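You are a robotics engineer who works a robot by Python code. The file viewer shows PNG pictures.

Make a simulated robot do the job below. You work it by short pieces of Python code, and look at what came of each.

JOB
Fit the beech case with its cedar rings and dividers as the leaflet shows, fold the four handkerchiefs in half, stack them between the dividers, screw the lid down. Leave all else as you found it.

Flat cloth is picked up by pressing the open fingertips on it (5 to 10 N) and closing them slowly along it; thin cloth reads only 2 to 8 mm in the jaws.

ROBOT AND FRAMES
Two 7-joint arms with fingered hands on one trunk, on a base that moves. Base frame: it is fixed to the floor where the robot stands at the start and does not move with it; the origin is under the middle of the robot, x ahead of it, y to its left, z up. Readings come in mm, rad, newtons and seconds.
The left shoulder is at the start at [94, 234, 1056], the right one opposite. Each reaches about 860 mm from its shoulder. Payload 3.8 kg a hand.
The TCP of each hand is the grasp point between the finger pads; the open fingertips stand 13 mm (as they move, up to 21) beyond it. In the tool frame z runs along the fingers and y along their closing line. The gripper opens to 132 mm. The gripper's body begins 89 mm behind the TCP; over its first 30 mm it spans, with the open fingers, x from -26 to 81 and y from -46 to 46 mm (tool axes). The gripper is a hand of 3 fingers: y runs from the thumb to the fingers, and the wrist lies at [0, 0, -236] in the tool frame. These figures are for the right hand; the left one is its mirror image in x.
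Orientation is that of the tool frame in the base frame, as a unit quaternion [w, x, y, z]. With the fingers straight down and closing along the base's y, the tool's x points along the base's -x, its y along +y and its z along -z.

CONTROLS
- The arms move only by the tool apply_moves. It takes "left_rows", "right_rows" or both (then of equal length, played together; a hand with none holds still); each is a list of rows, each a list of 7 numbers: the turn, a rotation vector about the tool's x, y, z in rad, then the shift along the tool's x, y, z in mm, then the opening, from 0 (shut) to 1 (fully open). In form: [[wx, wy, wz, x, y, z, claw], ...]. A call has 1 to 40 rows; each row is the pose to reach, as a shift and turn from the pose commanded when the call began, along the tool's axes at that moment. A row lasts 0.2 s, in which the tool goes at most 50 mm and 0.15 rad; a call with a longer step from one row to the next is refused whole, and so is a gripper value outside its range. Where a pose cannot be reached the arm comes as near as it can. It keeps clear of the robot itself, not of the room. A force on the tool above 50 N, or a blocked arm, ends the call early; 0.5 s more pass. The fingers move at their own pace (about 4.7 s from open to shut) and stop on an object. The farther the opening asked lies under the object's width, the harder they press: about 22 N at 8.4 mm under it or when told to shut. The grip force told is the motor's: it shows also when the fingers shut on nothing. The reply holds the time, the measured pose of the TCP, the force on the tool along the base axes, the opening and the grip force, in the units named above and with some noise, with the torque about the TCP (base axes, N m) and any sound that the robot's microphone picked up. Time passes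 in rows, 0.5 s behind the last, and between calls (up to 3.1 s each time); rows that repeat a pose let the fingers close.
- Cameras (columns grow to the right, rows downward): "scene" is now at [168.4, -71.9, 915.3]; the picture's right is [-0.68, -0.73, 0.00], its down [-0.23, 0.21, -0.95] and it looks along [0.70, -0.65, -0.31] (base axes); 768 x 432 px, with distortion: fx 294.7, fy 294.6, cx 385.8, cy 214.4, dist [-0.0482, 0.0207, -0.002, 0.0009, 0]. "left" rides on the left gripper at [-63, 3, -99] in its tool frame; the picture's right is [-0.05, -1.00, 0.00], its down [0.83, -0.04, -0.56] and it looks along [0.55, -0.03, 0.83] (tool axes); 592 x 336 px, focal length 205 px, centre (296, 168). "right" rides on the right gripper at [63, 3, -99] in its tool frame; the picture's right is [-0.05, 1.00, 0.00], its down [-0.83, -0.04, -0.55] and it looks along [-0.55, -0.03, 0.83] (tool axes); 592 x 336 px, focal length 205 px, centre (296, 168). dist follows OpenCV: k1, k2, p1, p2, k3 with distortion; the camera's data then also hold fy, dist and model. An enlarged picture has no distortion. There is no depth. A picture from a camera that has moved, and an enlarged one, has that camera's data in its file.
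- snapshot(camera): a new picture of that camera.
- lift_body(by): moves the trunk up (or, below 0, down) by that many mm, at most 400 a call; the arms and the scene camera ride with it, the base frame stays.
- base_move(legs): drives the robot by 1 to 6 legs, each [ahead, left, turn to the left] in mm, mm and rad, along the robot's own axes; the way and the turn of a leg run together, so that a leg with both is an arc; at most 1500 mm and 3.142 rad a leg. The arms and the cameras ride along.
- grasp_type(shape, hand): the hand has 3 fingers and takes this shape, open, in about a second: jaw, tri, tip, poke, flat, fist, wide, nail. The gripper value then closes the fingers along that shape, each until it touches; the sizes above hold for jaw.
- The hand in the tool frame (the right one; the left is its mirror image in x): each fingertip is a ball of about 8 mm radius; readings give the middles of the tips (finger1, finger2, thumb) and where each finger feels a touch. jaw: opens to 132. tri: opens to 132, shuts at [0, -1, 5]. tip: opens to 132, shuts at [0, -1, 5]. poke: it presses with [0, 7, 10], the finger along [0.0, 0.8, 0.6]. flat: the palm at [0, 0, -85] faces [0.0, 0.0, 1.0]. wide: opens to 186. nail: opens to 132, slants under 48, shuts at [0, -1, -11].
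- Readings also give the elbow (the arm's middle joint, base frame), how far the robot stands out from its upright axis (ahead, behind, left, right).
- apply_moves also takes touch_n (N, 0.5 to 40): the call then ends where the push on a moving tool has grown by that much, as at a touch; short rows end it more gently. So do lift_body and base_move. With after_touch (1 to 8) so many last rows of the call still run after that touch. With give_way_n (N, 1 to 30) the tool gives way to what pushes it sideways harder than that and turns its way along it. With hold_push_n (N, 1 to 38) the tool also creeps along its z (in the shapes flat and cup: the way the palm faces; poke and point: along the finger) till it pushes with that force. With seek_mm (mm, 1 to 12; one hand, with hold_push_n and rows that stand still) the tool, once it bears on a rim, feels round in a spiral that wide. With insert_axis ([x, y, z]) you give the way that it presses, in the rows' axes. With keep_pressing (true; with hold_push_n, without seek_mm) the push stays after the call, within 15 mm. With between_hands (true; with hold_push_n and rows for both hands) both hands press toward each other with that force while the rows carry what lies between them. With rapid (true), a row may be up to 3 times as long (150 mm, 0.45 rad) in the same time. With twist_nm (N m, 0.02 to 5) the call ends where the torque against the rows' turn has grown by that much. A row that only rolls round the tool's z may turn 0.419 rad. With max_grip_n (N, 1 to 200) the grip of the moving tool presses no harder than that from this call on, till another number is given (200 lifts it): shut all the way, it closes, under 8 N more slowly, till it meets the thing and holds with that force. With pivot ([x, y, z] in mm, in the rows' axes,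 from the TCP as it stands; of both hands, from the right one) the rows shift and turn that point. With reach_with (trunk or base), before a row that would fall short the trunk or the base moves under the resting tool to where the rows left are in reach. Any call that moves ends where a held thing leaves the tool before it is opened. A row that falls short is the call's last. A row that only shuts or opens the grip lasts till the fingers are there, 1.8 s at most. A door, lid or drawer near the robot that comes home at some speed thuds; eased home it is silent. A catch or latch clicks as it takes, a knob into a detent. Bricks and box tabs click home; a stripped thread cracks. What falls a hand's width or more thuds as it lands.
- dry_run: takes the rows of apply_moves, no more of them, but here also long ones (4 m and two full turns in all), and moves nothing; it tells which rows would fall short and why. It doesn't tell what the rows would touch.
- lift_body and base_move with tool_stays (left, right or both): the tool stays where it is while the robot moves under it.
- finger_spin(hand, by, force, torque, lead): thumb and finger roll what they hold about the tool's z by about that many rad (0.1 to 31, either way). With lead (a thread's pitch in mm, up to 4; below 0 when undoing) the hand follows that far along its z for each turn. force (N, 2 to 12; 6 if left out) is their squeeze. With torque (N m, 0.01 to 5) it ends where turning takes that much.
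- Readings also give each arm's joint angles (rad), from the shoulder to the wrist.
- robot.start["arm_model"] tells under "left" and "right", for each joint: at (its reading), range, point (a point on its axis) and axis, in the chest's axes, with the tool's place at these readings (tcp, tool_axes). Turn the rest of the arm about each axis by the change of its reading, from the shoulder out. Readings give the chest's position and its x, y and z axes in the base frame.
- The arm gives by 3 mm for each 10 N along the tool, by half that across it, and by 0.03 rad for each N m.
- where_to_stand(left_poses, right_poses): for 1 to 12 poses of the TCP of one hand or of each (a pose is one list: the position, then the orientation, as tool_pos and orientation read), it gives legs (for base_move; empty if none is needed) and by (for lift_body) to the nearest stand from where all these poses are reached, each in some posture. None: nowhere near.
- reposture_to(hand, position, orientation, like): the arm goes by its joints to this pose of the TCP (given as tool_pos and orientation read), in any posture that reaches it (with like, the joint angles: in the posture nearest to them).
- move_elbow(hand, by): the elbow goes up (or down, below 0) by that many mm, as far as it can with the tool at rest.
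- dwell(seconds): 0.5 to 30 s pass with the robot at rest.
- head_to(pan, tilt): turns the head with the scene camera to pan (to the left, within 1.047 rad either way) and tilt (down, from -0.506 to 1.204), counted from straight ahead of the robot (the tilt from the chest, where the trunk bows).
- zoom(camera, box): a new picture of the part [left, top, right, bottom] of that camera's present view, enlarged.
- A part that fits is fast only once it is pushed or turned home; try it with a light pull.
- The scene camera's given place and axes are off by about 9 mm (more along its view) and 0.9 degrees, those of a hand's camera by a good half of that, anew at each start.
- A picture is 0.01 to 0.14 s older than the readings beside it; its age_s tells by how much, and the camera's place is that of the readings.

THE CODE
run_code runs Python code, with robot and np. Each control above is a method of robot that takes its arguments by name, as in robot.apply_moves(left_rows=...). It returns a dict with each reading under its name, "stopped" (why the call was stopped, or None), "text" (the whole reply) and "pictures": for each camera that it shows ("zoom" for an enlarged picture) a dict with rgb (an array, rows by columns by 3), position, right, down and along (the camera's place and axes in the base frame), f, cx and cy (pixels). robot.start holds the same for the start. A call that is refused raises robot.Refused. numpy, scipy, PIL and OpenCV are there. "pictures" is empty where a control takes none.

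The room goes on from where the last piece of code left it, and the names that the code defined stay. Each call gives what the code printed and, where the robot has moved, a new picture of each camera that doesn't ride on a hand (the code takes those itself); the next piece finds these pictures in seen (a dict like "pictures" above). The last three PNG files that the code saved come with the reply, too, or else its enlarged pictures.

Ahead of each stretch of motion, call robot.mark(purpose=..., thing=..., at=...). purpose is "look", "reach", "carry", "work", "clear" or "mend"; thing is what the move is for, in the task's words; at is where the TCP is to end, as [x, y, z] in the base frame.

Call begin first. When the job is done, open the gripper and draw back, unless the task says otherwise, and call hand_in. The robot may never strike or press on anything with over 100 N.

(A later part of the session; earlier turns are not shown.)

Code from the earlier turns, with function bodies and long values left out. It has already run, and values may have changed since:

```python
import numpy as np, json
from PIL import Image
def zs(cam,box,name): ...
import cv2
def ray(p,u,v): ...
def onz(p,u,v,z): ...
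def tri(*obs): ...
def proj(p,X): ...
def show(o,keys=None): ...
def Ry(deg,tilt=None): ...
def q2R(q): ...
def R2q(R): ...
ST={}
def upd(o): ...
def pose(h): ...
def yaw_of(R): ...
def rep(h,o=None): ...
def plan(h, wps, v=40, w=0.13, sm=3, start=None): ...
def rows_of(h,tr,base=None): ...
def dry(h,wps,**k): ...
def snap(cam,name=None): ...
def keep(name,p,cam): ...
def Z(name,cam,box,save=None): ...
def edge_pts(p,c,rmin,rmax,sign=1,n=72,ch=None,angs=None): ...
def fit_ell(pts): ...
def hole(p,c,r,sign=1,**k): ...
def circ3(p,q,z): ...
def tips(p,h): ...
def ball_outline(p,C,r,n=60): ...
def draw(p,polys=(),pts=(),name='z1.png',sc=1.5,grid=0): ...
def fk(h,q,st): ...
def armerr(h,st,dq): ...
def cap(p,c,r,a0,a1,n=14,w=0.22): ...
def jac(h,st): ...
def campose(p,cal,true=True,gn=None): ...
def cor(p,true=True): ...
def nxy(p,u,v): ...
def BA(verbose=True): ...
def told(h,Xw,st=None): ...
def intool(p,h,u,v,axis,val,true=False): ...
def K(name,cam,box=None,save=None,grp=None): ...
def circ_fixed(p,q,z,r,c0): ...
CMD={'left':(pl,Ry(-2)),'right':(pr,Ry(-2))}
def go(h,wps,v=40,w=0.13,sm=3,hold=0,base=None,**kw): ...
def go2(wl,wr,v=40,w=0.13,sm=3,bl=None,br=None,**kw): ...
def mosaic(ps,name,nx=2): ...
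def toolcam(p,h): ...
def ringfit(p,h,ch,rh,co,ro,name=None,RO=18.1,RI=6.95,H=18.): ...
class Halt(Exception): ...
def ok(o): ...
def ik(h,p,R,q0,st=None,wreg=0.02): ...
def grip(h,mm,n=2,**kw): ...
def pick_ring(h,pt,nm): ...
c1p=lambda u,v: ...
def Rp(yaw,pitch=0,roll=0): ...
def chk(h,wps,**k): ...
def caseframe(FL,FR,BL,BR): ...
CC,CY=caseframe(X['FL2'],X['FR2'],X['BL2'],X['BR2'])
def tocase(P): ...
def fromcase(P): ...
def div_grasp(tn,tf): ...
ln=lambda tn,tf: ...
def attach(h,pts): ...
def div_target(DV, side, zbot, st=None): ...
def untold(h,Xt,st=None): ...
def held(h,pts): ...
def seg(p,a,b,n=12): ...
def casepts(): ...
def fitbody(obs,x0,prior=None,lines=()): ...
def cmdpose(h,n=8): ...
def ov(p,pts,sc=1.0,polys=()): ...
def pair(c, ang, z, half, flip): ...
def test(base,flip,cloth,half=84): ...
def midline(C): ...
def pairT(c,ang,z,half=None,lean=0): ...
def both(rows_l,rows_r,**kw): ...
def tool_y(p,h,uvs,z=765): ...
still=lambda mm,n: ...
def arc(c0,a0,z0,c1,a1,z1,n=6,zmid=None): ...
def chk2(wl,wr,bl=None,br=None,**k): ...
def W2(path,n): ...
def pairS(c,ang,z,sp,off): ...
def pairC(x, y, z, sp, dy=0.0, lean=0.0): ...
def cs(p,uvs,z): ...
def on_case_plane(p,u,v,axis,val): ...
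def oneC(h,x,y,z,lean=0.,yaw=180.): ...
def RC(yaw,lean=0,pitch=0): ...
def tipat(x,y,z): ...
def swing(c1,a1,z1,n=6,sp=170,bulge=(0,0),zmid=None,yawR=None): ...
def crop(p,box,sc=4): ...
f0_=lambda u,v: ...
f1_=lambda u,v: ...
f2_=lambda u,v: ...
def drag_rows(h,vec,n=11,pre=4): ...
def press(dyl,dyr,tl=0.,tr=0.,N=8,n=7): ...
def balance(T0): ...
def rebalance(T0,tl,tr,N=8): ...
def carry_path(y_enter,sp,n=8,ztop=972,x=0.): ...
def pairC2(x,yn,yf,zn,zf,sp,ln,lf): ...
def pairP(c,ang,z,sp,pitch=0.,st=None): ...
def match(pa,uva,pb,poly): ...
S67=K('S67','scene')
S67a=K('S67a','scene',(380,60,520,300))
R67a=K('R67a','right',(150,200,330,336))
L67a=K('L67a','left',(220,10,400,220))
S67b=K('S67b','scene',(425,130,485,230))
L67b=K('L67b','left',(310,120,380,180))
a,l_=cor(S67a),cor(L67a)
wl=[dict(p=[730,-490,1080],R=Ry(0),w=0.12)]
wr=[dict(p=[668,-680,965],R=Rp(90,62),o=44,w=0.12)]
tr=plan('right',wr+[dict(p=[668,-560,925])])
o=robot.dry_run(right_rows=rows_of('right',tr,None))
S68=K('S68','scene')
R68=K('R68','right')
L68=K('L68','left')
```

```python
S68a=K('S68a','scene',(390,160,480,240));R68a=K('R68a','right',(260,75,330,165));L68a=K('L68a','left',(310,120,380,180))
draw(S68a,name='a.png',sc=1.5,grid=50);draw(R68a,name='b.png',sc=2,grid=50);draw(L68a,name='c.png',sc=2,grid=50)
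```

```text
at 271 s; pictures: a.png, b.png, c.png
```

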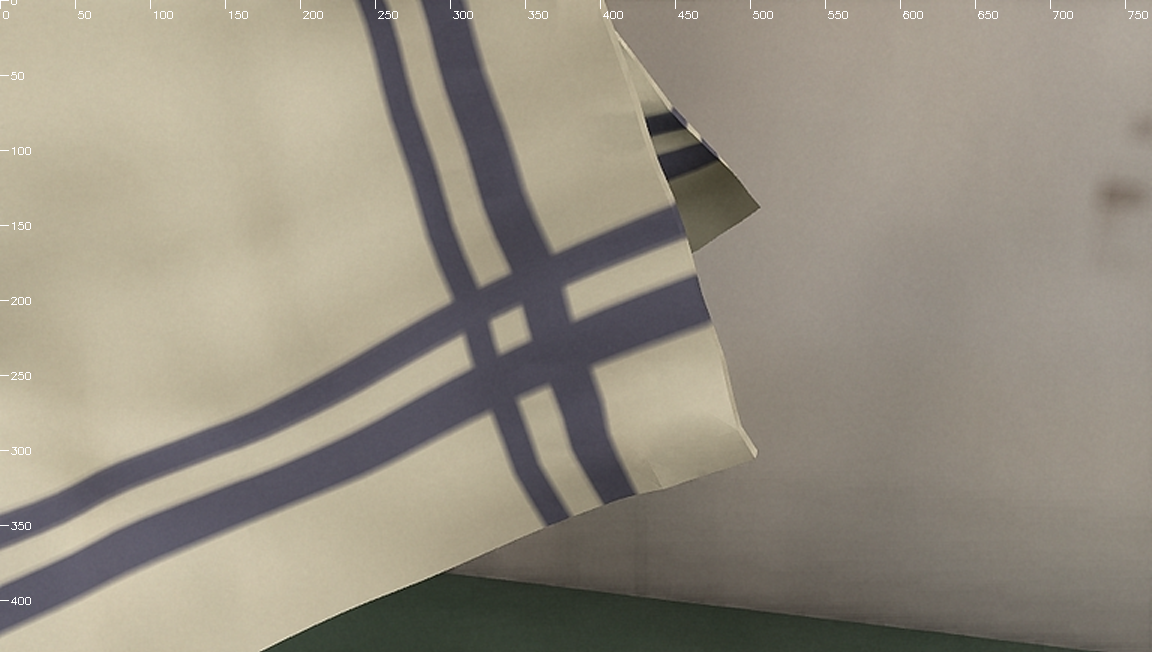

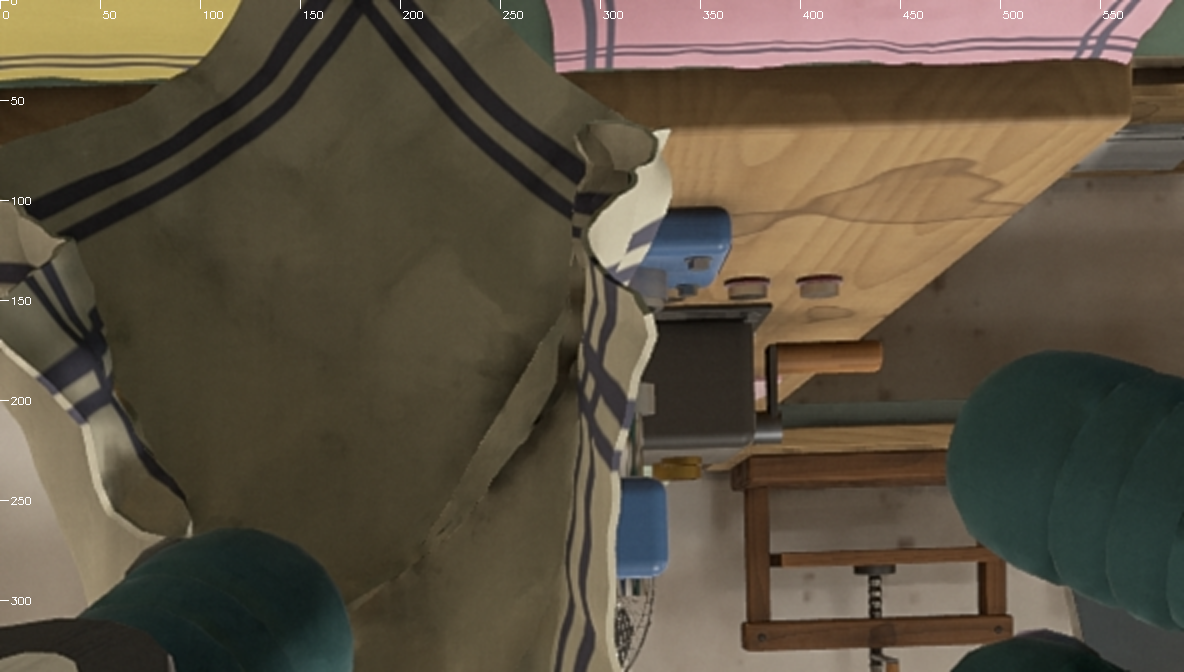

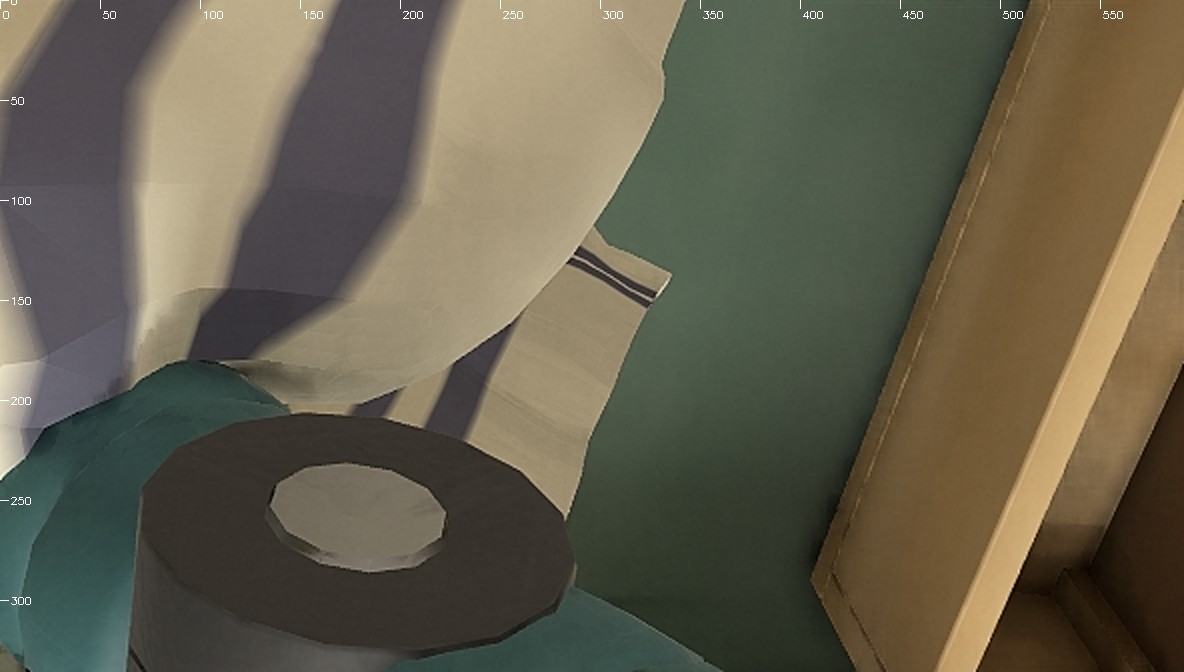

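```python
a,r_,l_=cor(S68a),cor(R68a),cor(L68a)
print('A',tri((a,503,303),(r_,325,158)),tri((a,503,303),(l_,335,137)))
print('outer stripe at hem',tri((a,469,198),(r_,315,207)))
print('outer cross',tri((a,370,235),(r_,298,185)))
print('inner cross',tri((a,310,206),(r_,292,200)))
def onx(p,u,v,x):
    o,d=ray(p,u,v);return o+d*(x-o[0])/d[0]
for uv in [(403,0),(503,303),(300,380),(175,433),(339,220)]: print(uv,onx(a,*uv,672))
print(untold('left',pose('left')[0]))
```

```text
A (array([ 666.2, -578.5,  927.3]), [0.5, 0.5]) (array([ 668. , -577.6,  926.9]), [0.9, 0.9])
outer stripe at hem (array([ 669.5, -573.1,  939.8]), [0.6, 0.6])
outer cross (array([ 674.4, -560.5,  932.1]), [0.7, 0.7])
inner cross (array([ 676.6, -552. ,  935.2]), [0.3, 0.3])
(403, 0) [ 672.  -563.   964.8]
(503, 303) [ 672.  -578.5  925.6]
(300, 380) [ 672.  -552.2  911.7]
(175, 433) [ 672.  -534.7  901.5]
(339, 220) [ 672.  -556.4  935.3]
[ 729.1 -492.8 1079.9]
at 271 s; pictures: none, as the robot has not moved
```

```python
RA=Rp(86,63);pA=told('right',[674.5,-559.5,937.5]);print(pA)
robot.mark(purpose='mend',thing='white handkerchief: take its free corner with the right hand',at=[float(x) for x in pA])
w=[dict(p=pA-RA[:,2]*50,R=RA,o=42,v=30),dict(p=pA,v=18)]
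chk('right',w)
ok(go('right',w))
S69=K('S69','scene',(360,120,560,280));R69=K('R69','right',(180,60,420,300))
ok(grip('right',0,2,max_grip_n=25))
S70=K('S70','scene',(360,120,560,280));R70=K('R70','right',(180,60,420,300))
mosaic([S69,S70,R69,R70],'a.png')
```

```text
[ 673.8 -560.2  935.7]
right t 273.2 p [ 673.  -561.   936.1] yaw 86.2 z [0.059, 0.891, -0.45] open 40.9 grip 0.0 F [-0.2, -0.2, -0.3] T [0.07, -0.04, -0.04] stop None
right t 275.5 p [ 673.1 -560.8  936.1] yaw 86.2 z [0.059, 0.891, -0.45] open 0.0 grip 21.8 F [-0.4, -0.1, 0.1] T [0.07, -0.06, -0.08] stop None
    {'left_mean force': [0.18, -0.06, -0.46], 'right_mean force': [-0.25, -0.12, -0.31]}
at 276 s; pictures: scene, a.png
```

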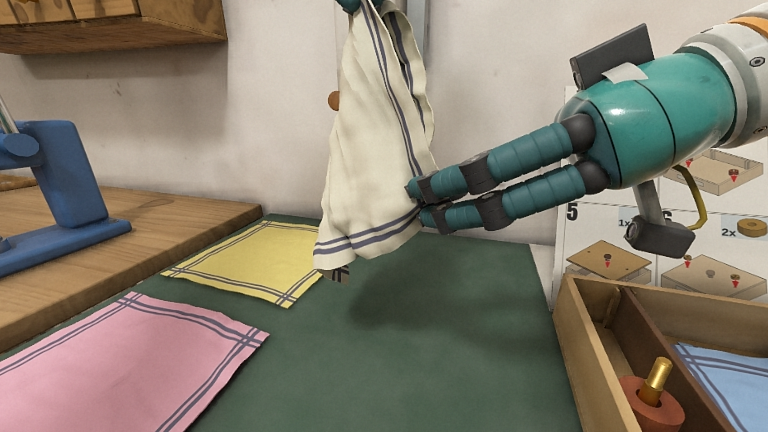

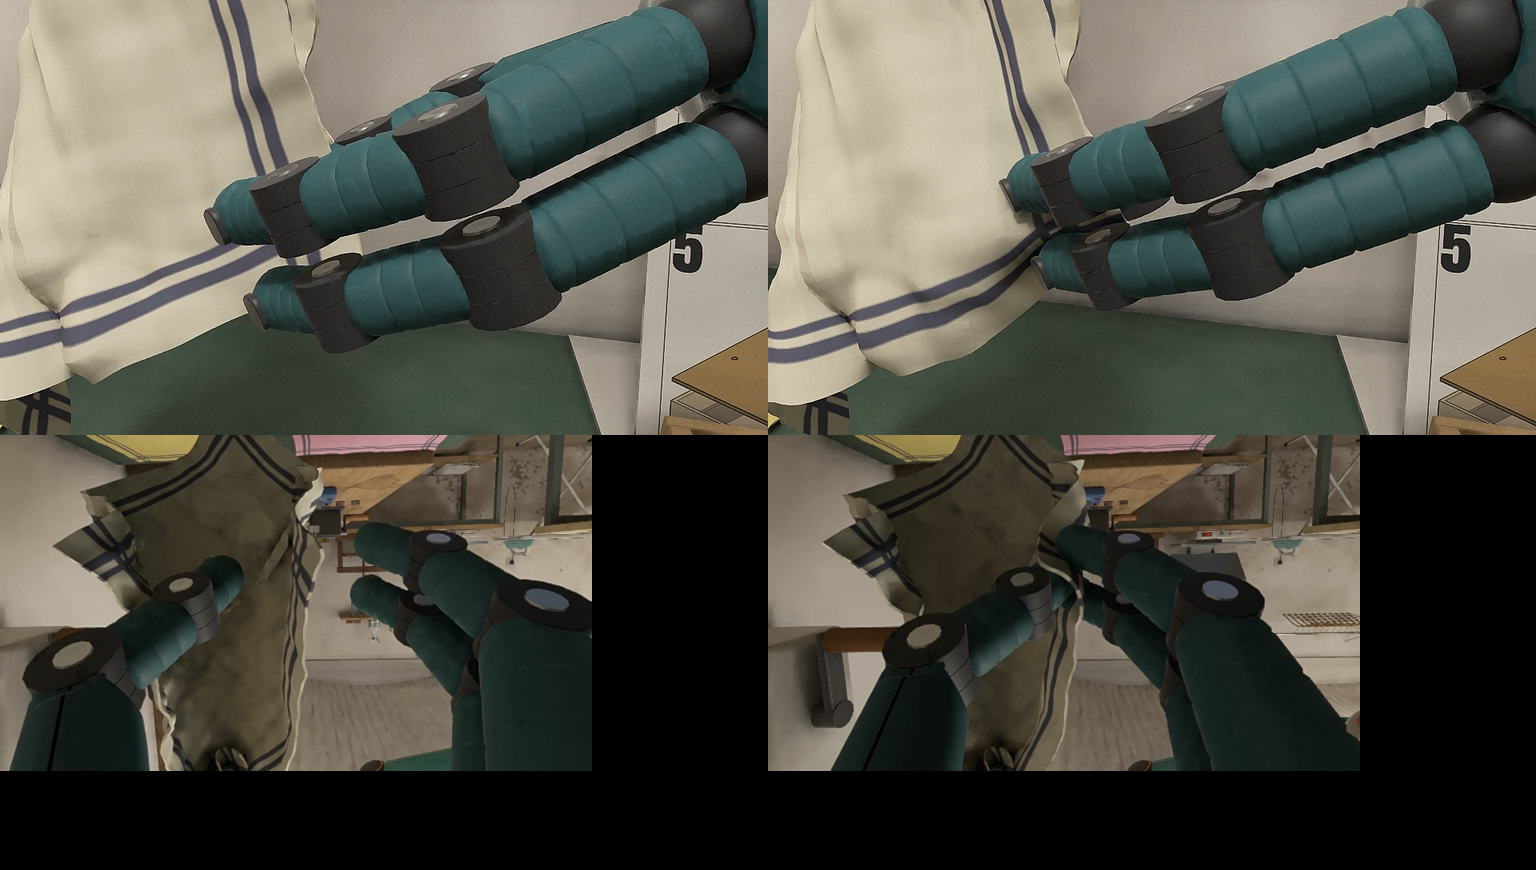

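```python
ex=np.array([np.cos(CY),np.sin(CY),0]);ey=np.array([-np.sin(CY),np.cos(CY),0]);print(np.degrees(CY))
mid=np.array([716,-635,1080.])
pl=told('left',mid+ex*84);pr=told('right',mid-ex*84);print(pl,pr)
wl=[dict(p=pl,R=Ry(36),n=15)];wr=[dict(p=pr,R=Ry(-5),n=15)]
chk2(wl,wr)
robot.mark(purpose='mend',thing='white handkerchief: spread it between both hands',at=[float(x) for x in pr])
ok(go2(wl,wr))
S71=K('S71','scene');R71=K('R71','right');L71=K('L71','left')
print(np.linalg.norm(untold('left',pose('left')[0])-untold('right',pose('right')[0])),ST['right_joint angles'],ST['left_joint angles'])
mosaic([cv2.resize(L71['rgb'],None,fx=1.3,fy=1.3),cv2.resize(R71['rgb'],None,fx=1.3,fy=1.3)],'a.png')
```

```text
-4.735782390906954
[ 801.9 -638.5 1079.8] [ 632.  -628.9 1078.4]
left t 280.8 p [ 798.6 -639.5 1078.7] yaw 35.3 z [-0.004, 0.001, -1.0] open 0.0 grip 21.1 F [-6.1, 1.0, 0.0] T [-0.04, 0.14, -0.08] stop None
right t 280.8 p [ 633.5 -628.3 1079.2] yaw -5.2 z [0.0, 0.002, -1.0] open 0.0 grip 22.0 F [6.4, -1.3, -0.6] T [0.07, -0.05, 0.04] stop None
163.76205916487163 [2.69, 0.888, -1.826, 1.936, -0.831, 1.274, 3.007] [2.421, 0.499, -1.728, 1.056, -0.935, 1.55, 0.023]
at 281 s; pictures: scene, a.png
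```

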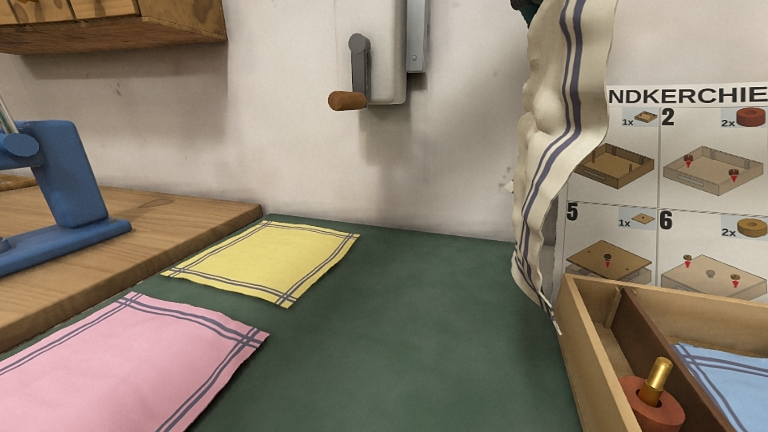

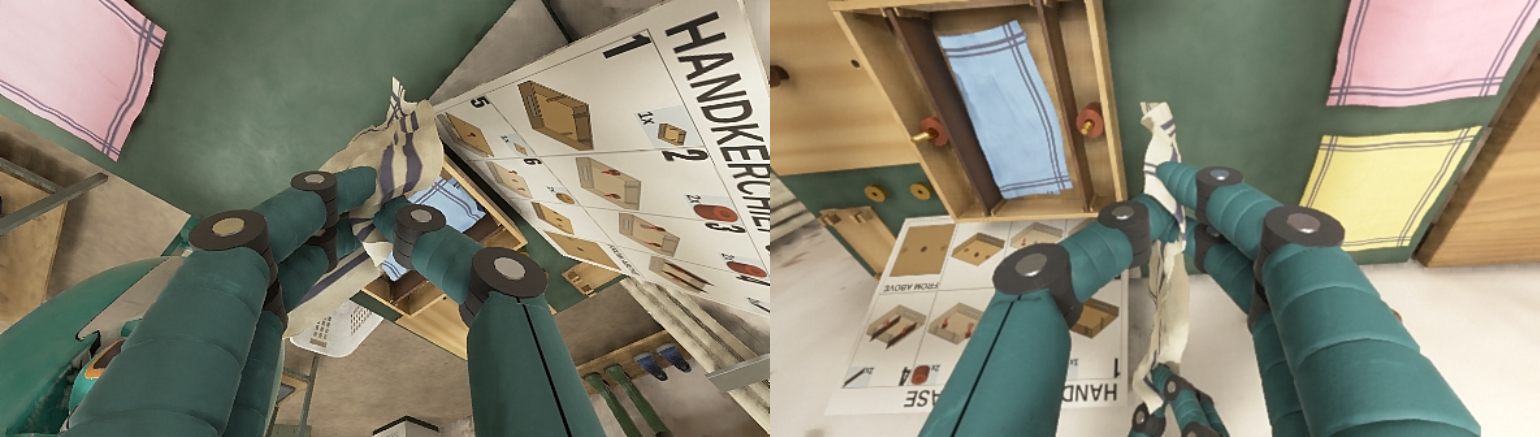

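```python
pl=CMD['left'][0]-ex*5.5;pr=CMD['right'][0]+ex*5.5
ok(go2([dict(p=pl,R=Ry(36),n=1)],[dict(p=pr,R=Ry(0),n=1)],sm=1))
print(np.linalg.norm(untold('left',pose('left')[0])-untold('right',pose('right')[0])))
upd(robot.head_to(pan=-0.1,tilt=0.35))
S72=K('S72','scene');R72=K('R72','right',(200,0,400,336));L72=K('L72','left',(200,0,400,336))
mosaic([L72,R72],'a.png')
```

```text
left t 281.9 p [ 798.5 -637.4 1080.4] yaw 36.5 z [0.003, 0.005, -1.0] open 0.0 grip 22.2 F [-1.9, 0.3, -0.3] T [-0.02, 0.07, -0.04] stop None
right t 281.9 p [ 636.3 -629.7 1077.6] yaw -0.3 z [0.004, -0.006, -1.0] open 0.0 grip 21.9 F [1.9, -0.4, -0.5] T [0.03, -0.07, 0.02] stop None
160.56142400713742
at 283 s; pictures: scene, a.png
```

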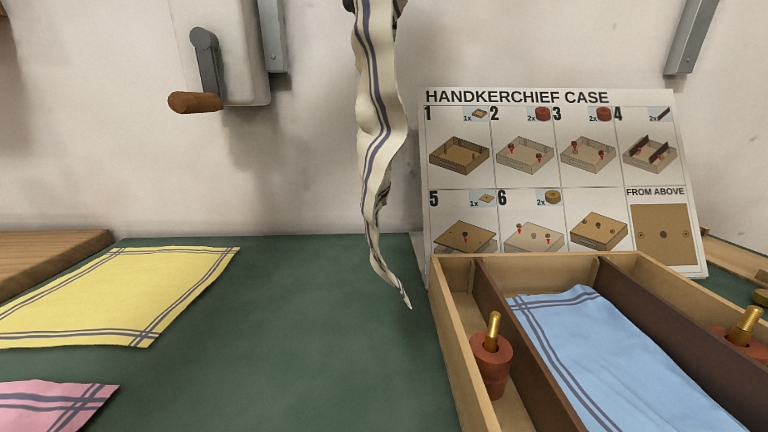

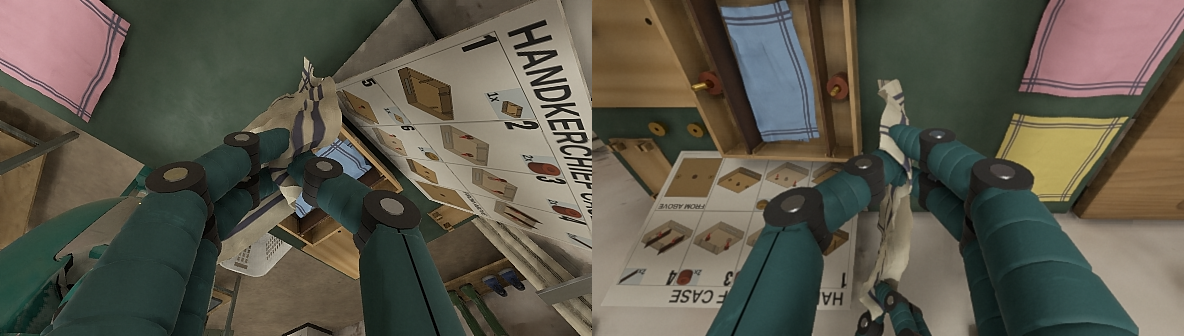

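```python
S72a=K('S72a','scene',(345,215,445,320));R72a=K('R72a','right',(270,55,330,125));L72a=K('L72a','left',(270,40,340,120))
draw(S72a,name='a.png',sc=1.5,grid=50);draw(R72a,name='b.png',sc=1.5,grid=50);draw(L72a,name='c.png',sc=1.5,grid=50)
```

```text
at 283 s; pictures: a.png, b.png, c.png
```

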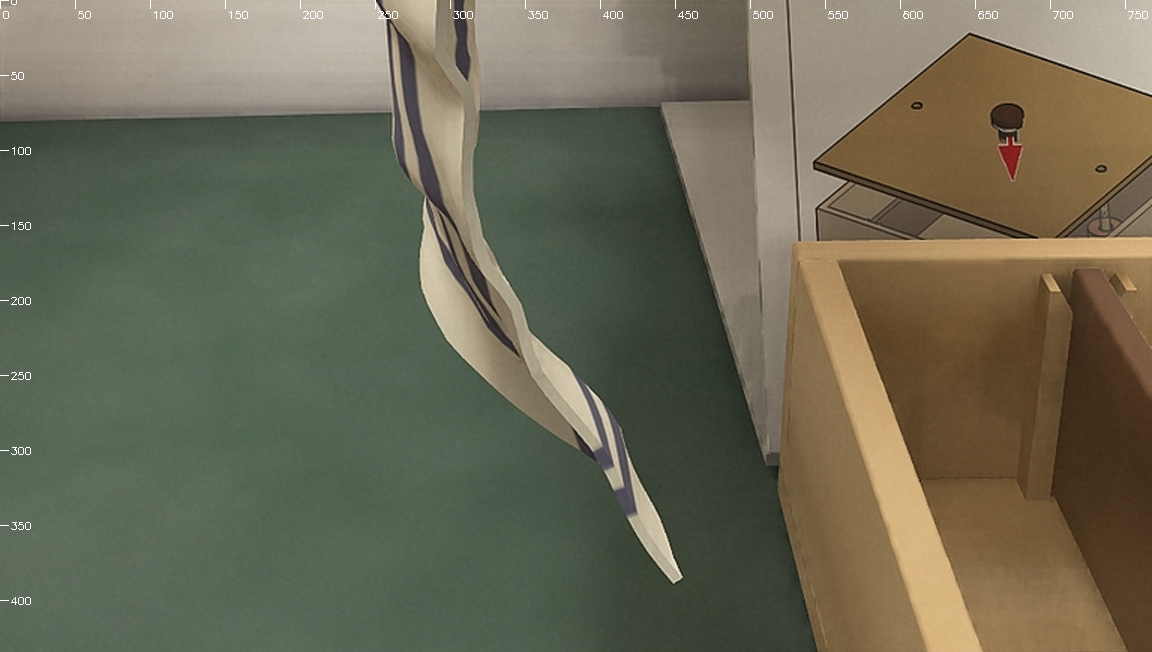

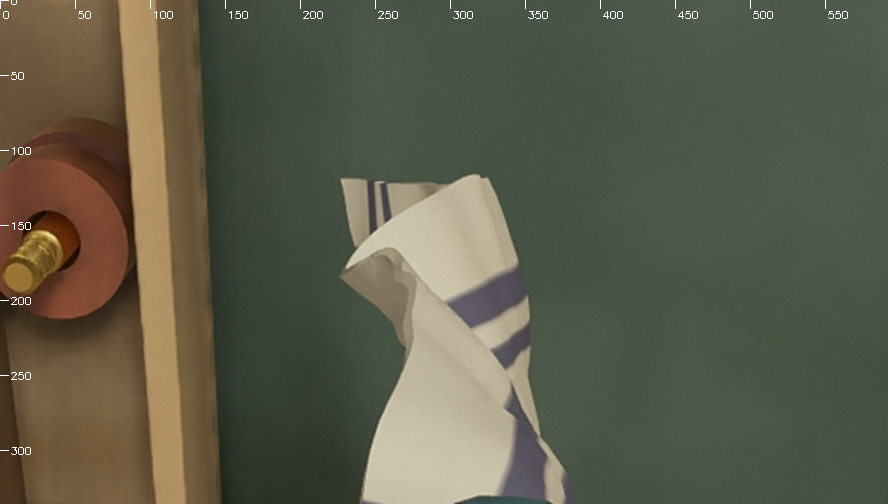

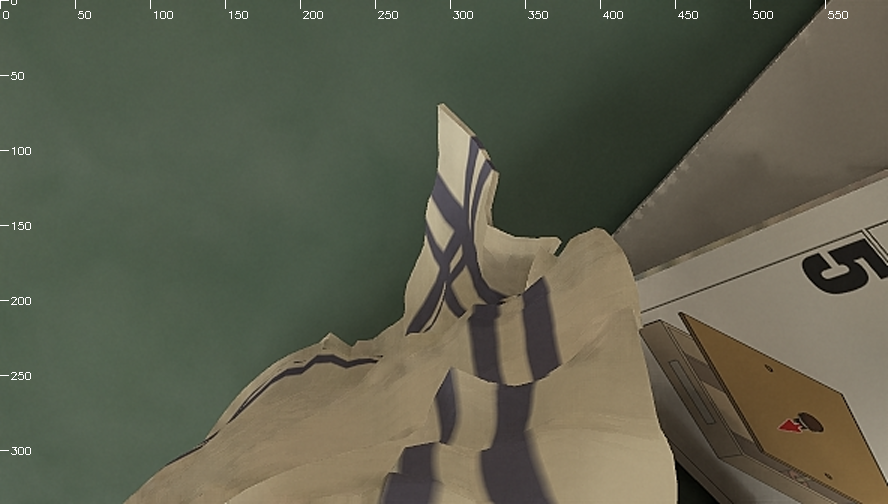

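```python
D_=tri((cor(S72a),452,386),(cor(R72a),228,119));print('D',D_)
for z in(860,875,890): print('C',onz(cor(L72a),294,69,z))
print(untold('left',pose('left')[0]),untold('right',pose('right')[0]),ST['right_joint angles'])
```

```text
D (array([ 632.4, -648.1,  872.6]), [1.1, 1.1])
C [ 833.1 -631.8  860. ]
C [ 833.7 -630.5  875. ]
C [ 834.3 -629.2  890. ]
[ 796.4 -640.7 1080.2] [ 636.1 -629.1 1078.8] [2.67, 0.888, -1.808, 1.932, -0.85, 1.29, 2.929]
at 283 s; pictures: none, as the robot has not moved
```

```python
robot.mark(purpose='carry',thing='white handkerchief to the case',at=[574,-804,1078])
o=ok(upd(robot.base_move(legs=[[-62,-175,0]])));rep('left');rep('right',o);print(ST['robot x, y, heading'],ST['chest position'])
upd(robot.head_to(pan=-0.1,tilt=0.6))
S73=K('S73','scene');R73=K('R73','right');L73=K('L73','left')
Image.fromarray(ov(S73,casepts(),2)).save('a.png');mosaic([ov(L73,casepts(),1.3),ov(R73,casepts(),1.3)],'b.png')
print(tocase(untold('left',pose('left')[0])),tocase(untold('right',pose('right')[0])))
```

```text
left t 285.5 p [ 737.3 -809.1 1080.6] yaw 36.4 z [0.001, -0.004, -1.0] open 0.0 grip 21.9 F [-2.4, 0.4, -0.4] T [-0.03, 0.04, -0.03] stop None
right t 285.5 p [ 574.6 -801.7 1077.1] yaw -0.3 z [0.002, -0.006, -1.0] open 0.0 grip 22.0 F [2.2, -0.4, -0.5] T [0.01, -0.08, -0.01] stop None
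[202.0, -777.4, -0.001] [226.1, -773.6, 1131.2]
[  88.3   22.1 1080.4] [ -72.1   19.9 1078.8]
at 287 s; pictures: scene, a.png, tmp_ov.png, b.png
```

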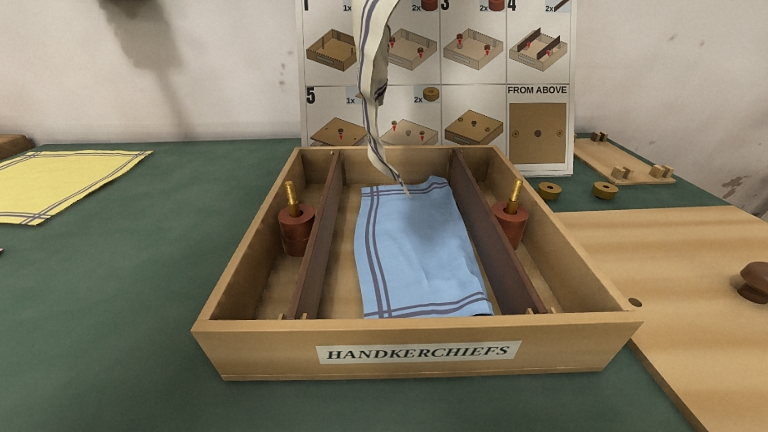

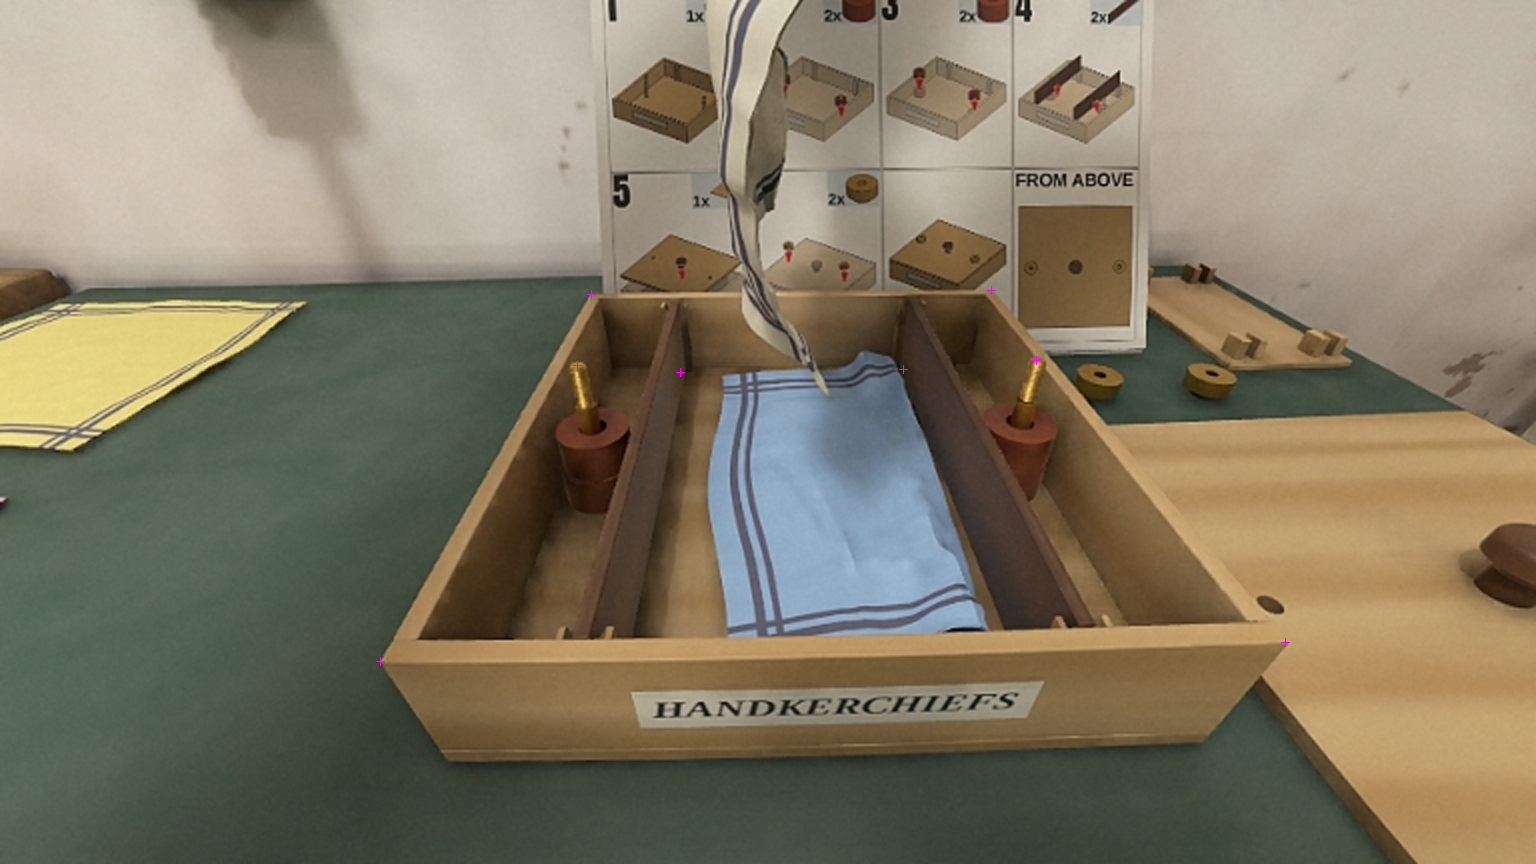

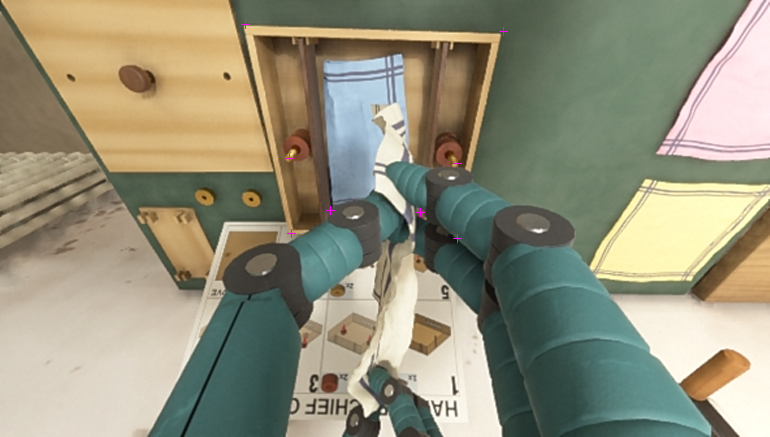

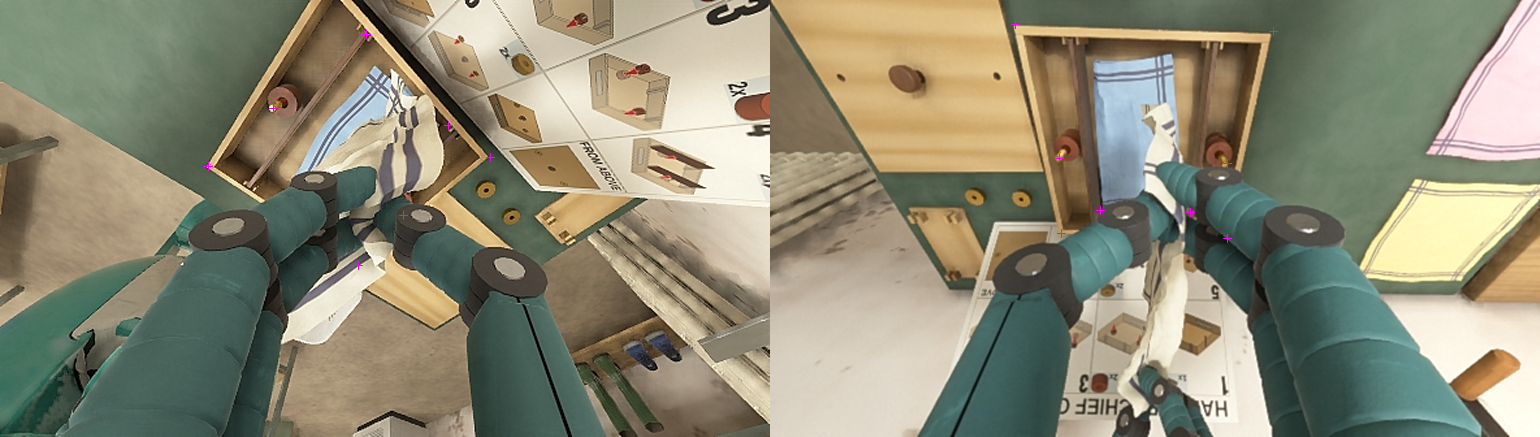

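```python
def PW(yl,yr,z,xm=-12,half=78,zl=None,Rl=None,Rr=None):
    return (dict(p=told('left',fromcase([xm+half,yl,z if zl is None else zl])),R=Ry(36) if Rl is None else Rl),dict(p=told('right',fromcase([xm-half,yr,z])),R=Ry(3) if Rr is None else Rr))
def WN(lst):
    return [dict(l,n=n,v=50) for (l,r),n in lst],[dict(r,n=n,v=50) for (l,r),n in lst]
wl,wr=WN([(PW(-70,-44,1045,half=77),4),(PW(-72,-45,1000,half=77),3),(PW(-35,-18,978),3),(PW(5,10,945),3),(PW(40,40,892),4)])
chk2(wl,wr)
robot.mark(purpose='work',thing='fold the white handkerchief into the case: lay the lower half',at=[float(x) for x in wr[-1]['p']])
ok(go2(wl,wr,sm=2))
S74=K('S74','scene',(260,60,560,360));R74=K('R74','right');L74=K('L74','left')
Image.fromarray(S74['rgb']).save('a.png');mosaic([cv2.resize(L74['rgb'],None,fx=1.3,fy=1.3),cv2.resize(R74['rgb'],None,fx=1.3,fy=1.3)],'b.png')
print(tocase(untold('left',pose('left')[0])),tocase(untold('right',pose('right')[0])),ST['right_joint angles'])
```

```text
left t 291.3 p [ 716.2 -790.8  892.7] yaw 35.7 z [0.002, 0.001, -1.0] open 0.0 grip 21.7 F [-0.4, 0.1, -0.3] T [-0.03, 0.07, -0.01] stop None
right t 291.3 p [ 556.7 -781.4  890.5] yaw 2.7 z [0.006, -0.006, -1.0] open 0.0 grip 21.6 F [0.8, -0.4, -0.1] T [0.06, -0.02, -0.02] stop None
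[ 66.6  39.7 892.6] [-90.6  40.4 891.8] [2.637, 0.511, -2.215, 2.068, -0.998, 0.642, 3.03]
at 291 s; pictures: scene, a.png, b.png
```

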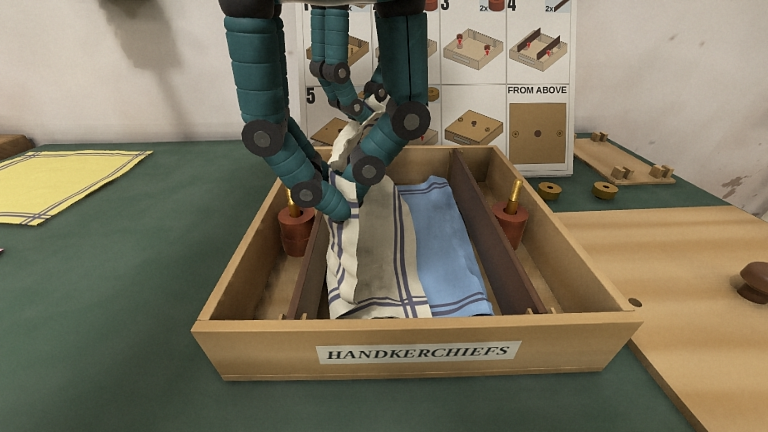

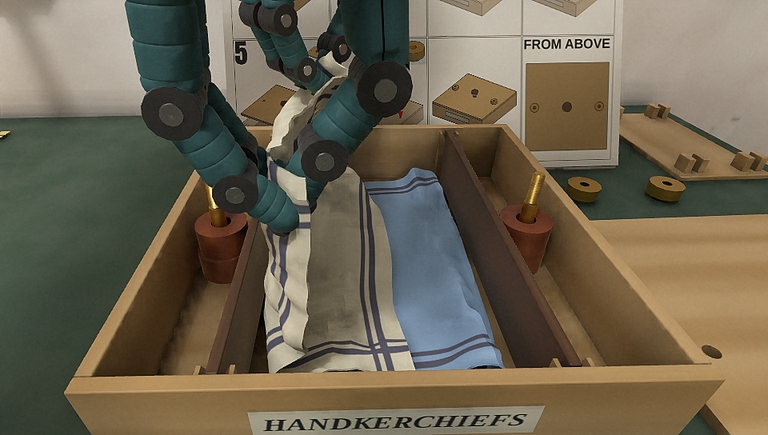

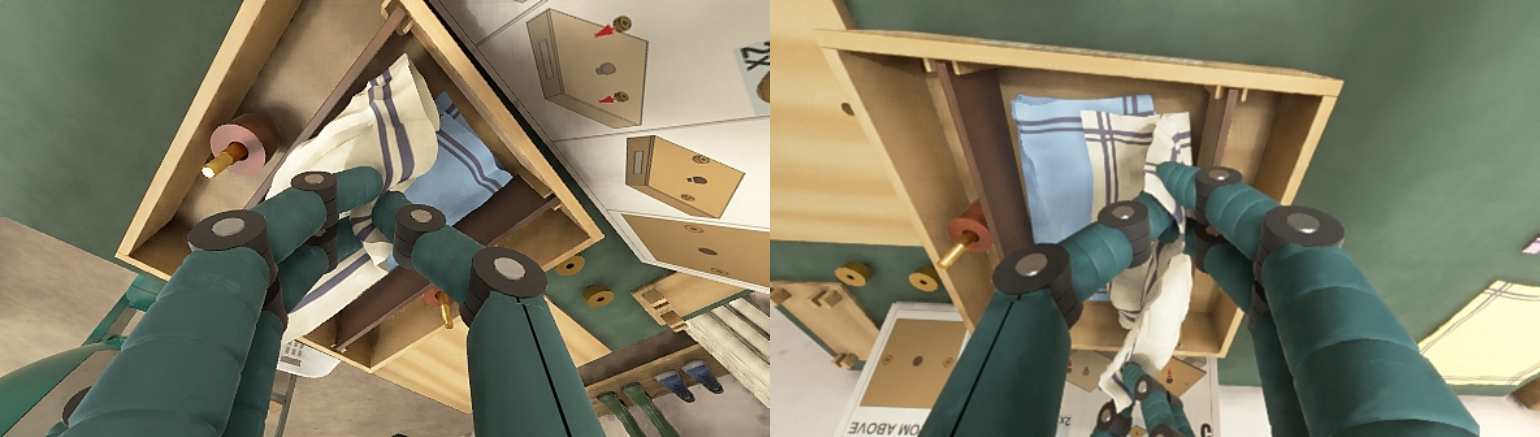

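```python
S74a=K('S74a','scene',(330,130,470,250));R74a=K('R74a','right',(220,190,360,300));L74a=K('L74a','left',(250,20,400,160))
draw(S74a,name='a.png',sc=1.5,grid=50);draw(R74a,name='b.png',sc=1.5,grid=50);draw(L74a,name='c.png',sc=1.5,grid=50)
print(tocase(onz(cor(R74),311/1.3,111/1.3,783)))
```

```text
[-102.2  -18.2  783. ]
at 291 s; pictures: a.png, b.png, c.png
```

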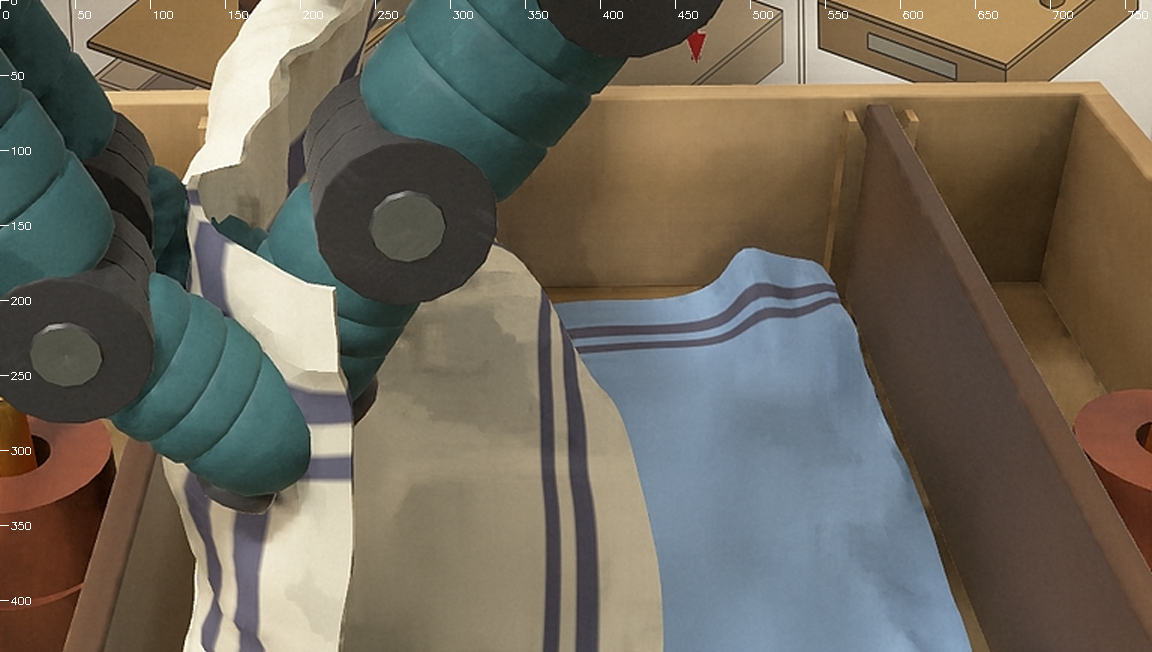

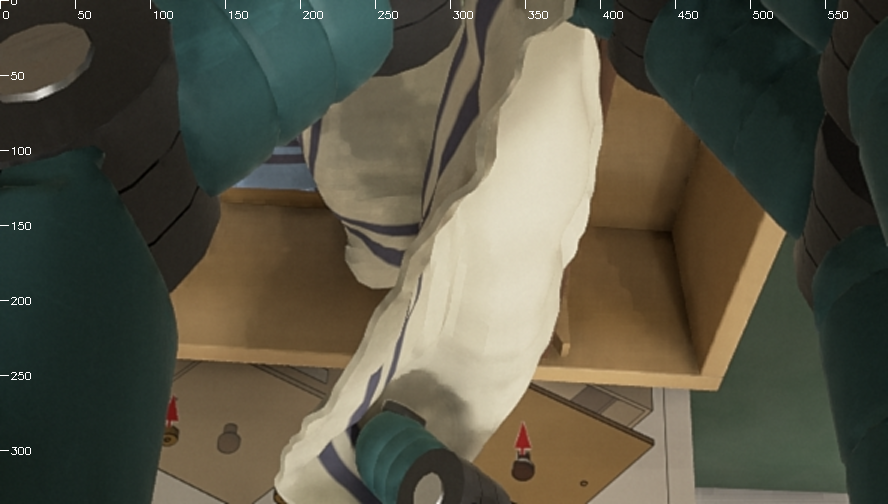

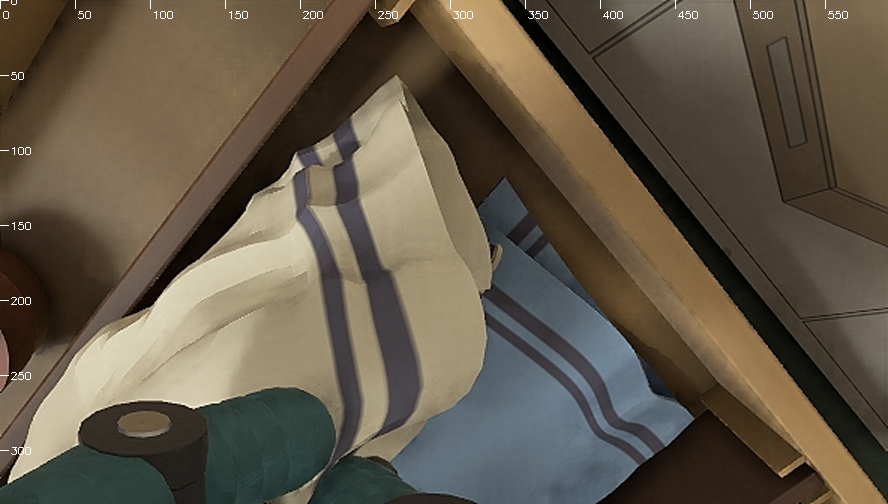

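```python
def PW(yl,yr,z,xm=-16,half=77.5,zl=None,lean=0,yawl=41,yawr=8):
    return (dict(p=told('left',fromcase([xm+half,yl,z if zl is None else zl])),R=RC(yawl,lean)),dict(p=told('right',fromcase([xm-half,yr,z])),R=RC(yawr,lean)))
wl,wr=WN([(PW(15,15,985),3),(PW(-30,-20,1062,lean=6),3),(PW(-118,-88,1058,lean=18,half=76.5),4)])
chk2(wl,wr)
robot.mark(purpose='mend',thing='white handkerchief: lift it to free the tucked corner',at=[float(x) for x in wr[-1]['p']])
ok(go2(wl,wr,sm=2))
S75=K('S75','scene',(330,40,630,340));R75=K('R75','right');L75=K('L75','left')
draw(S75,name='a.png',sc=1.5,grid=50);draw(L75,name='b.png',sc=2,grid=50);draw(R75,name='c.png',sc=2,grid=50)
print(tocase(untold('left',pose('left')[0])),tocase(untold('right',pose('right')[0])),ST['right_joint angles'],ST['left_joint angles'])
```

```text
left t 294.4 p [ 698.7 -947.8 1058.4] yaw 37.8 z [-0.027, -0.31, -0.95] open 0.0 grip 22.4 F [-0.3, 0.4, -0.2] T [-0.05, 0.05, -0.02] stop None
right t 294.4 p [ 547.2 -910.  1056.3] yaw 4.1 z [-0.032, -0.306, -0.952] open 0.0 grip 21.9 F [0.2, 0.0, -0.7] T [-0.05, -0.06, 0.0] stop None
[  61.2 -117.9 1058. ] [ -89.7  -88.7 1057.8] [2.782, 0.955, -2.009, 2.11, -0.883, 1.422, 2.836] [2.367, 0.377, -1.613, 1.068, -0.869, 1.257, 0.171]
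at 295 s; pictures: scene, a.png, b.png, c.png
```

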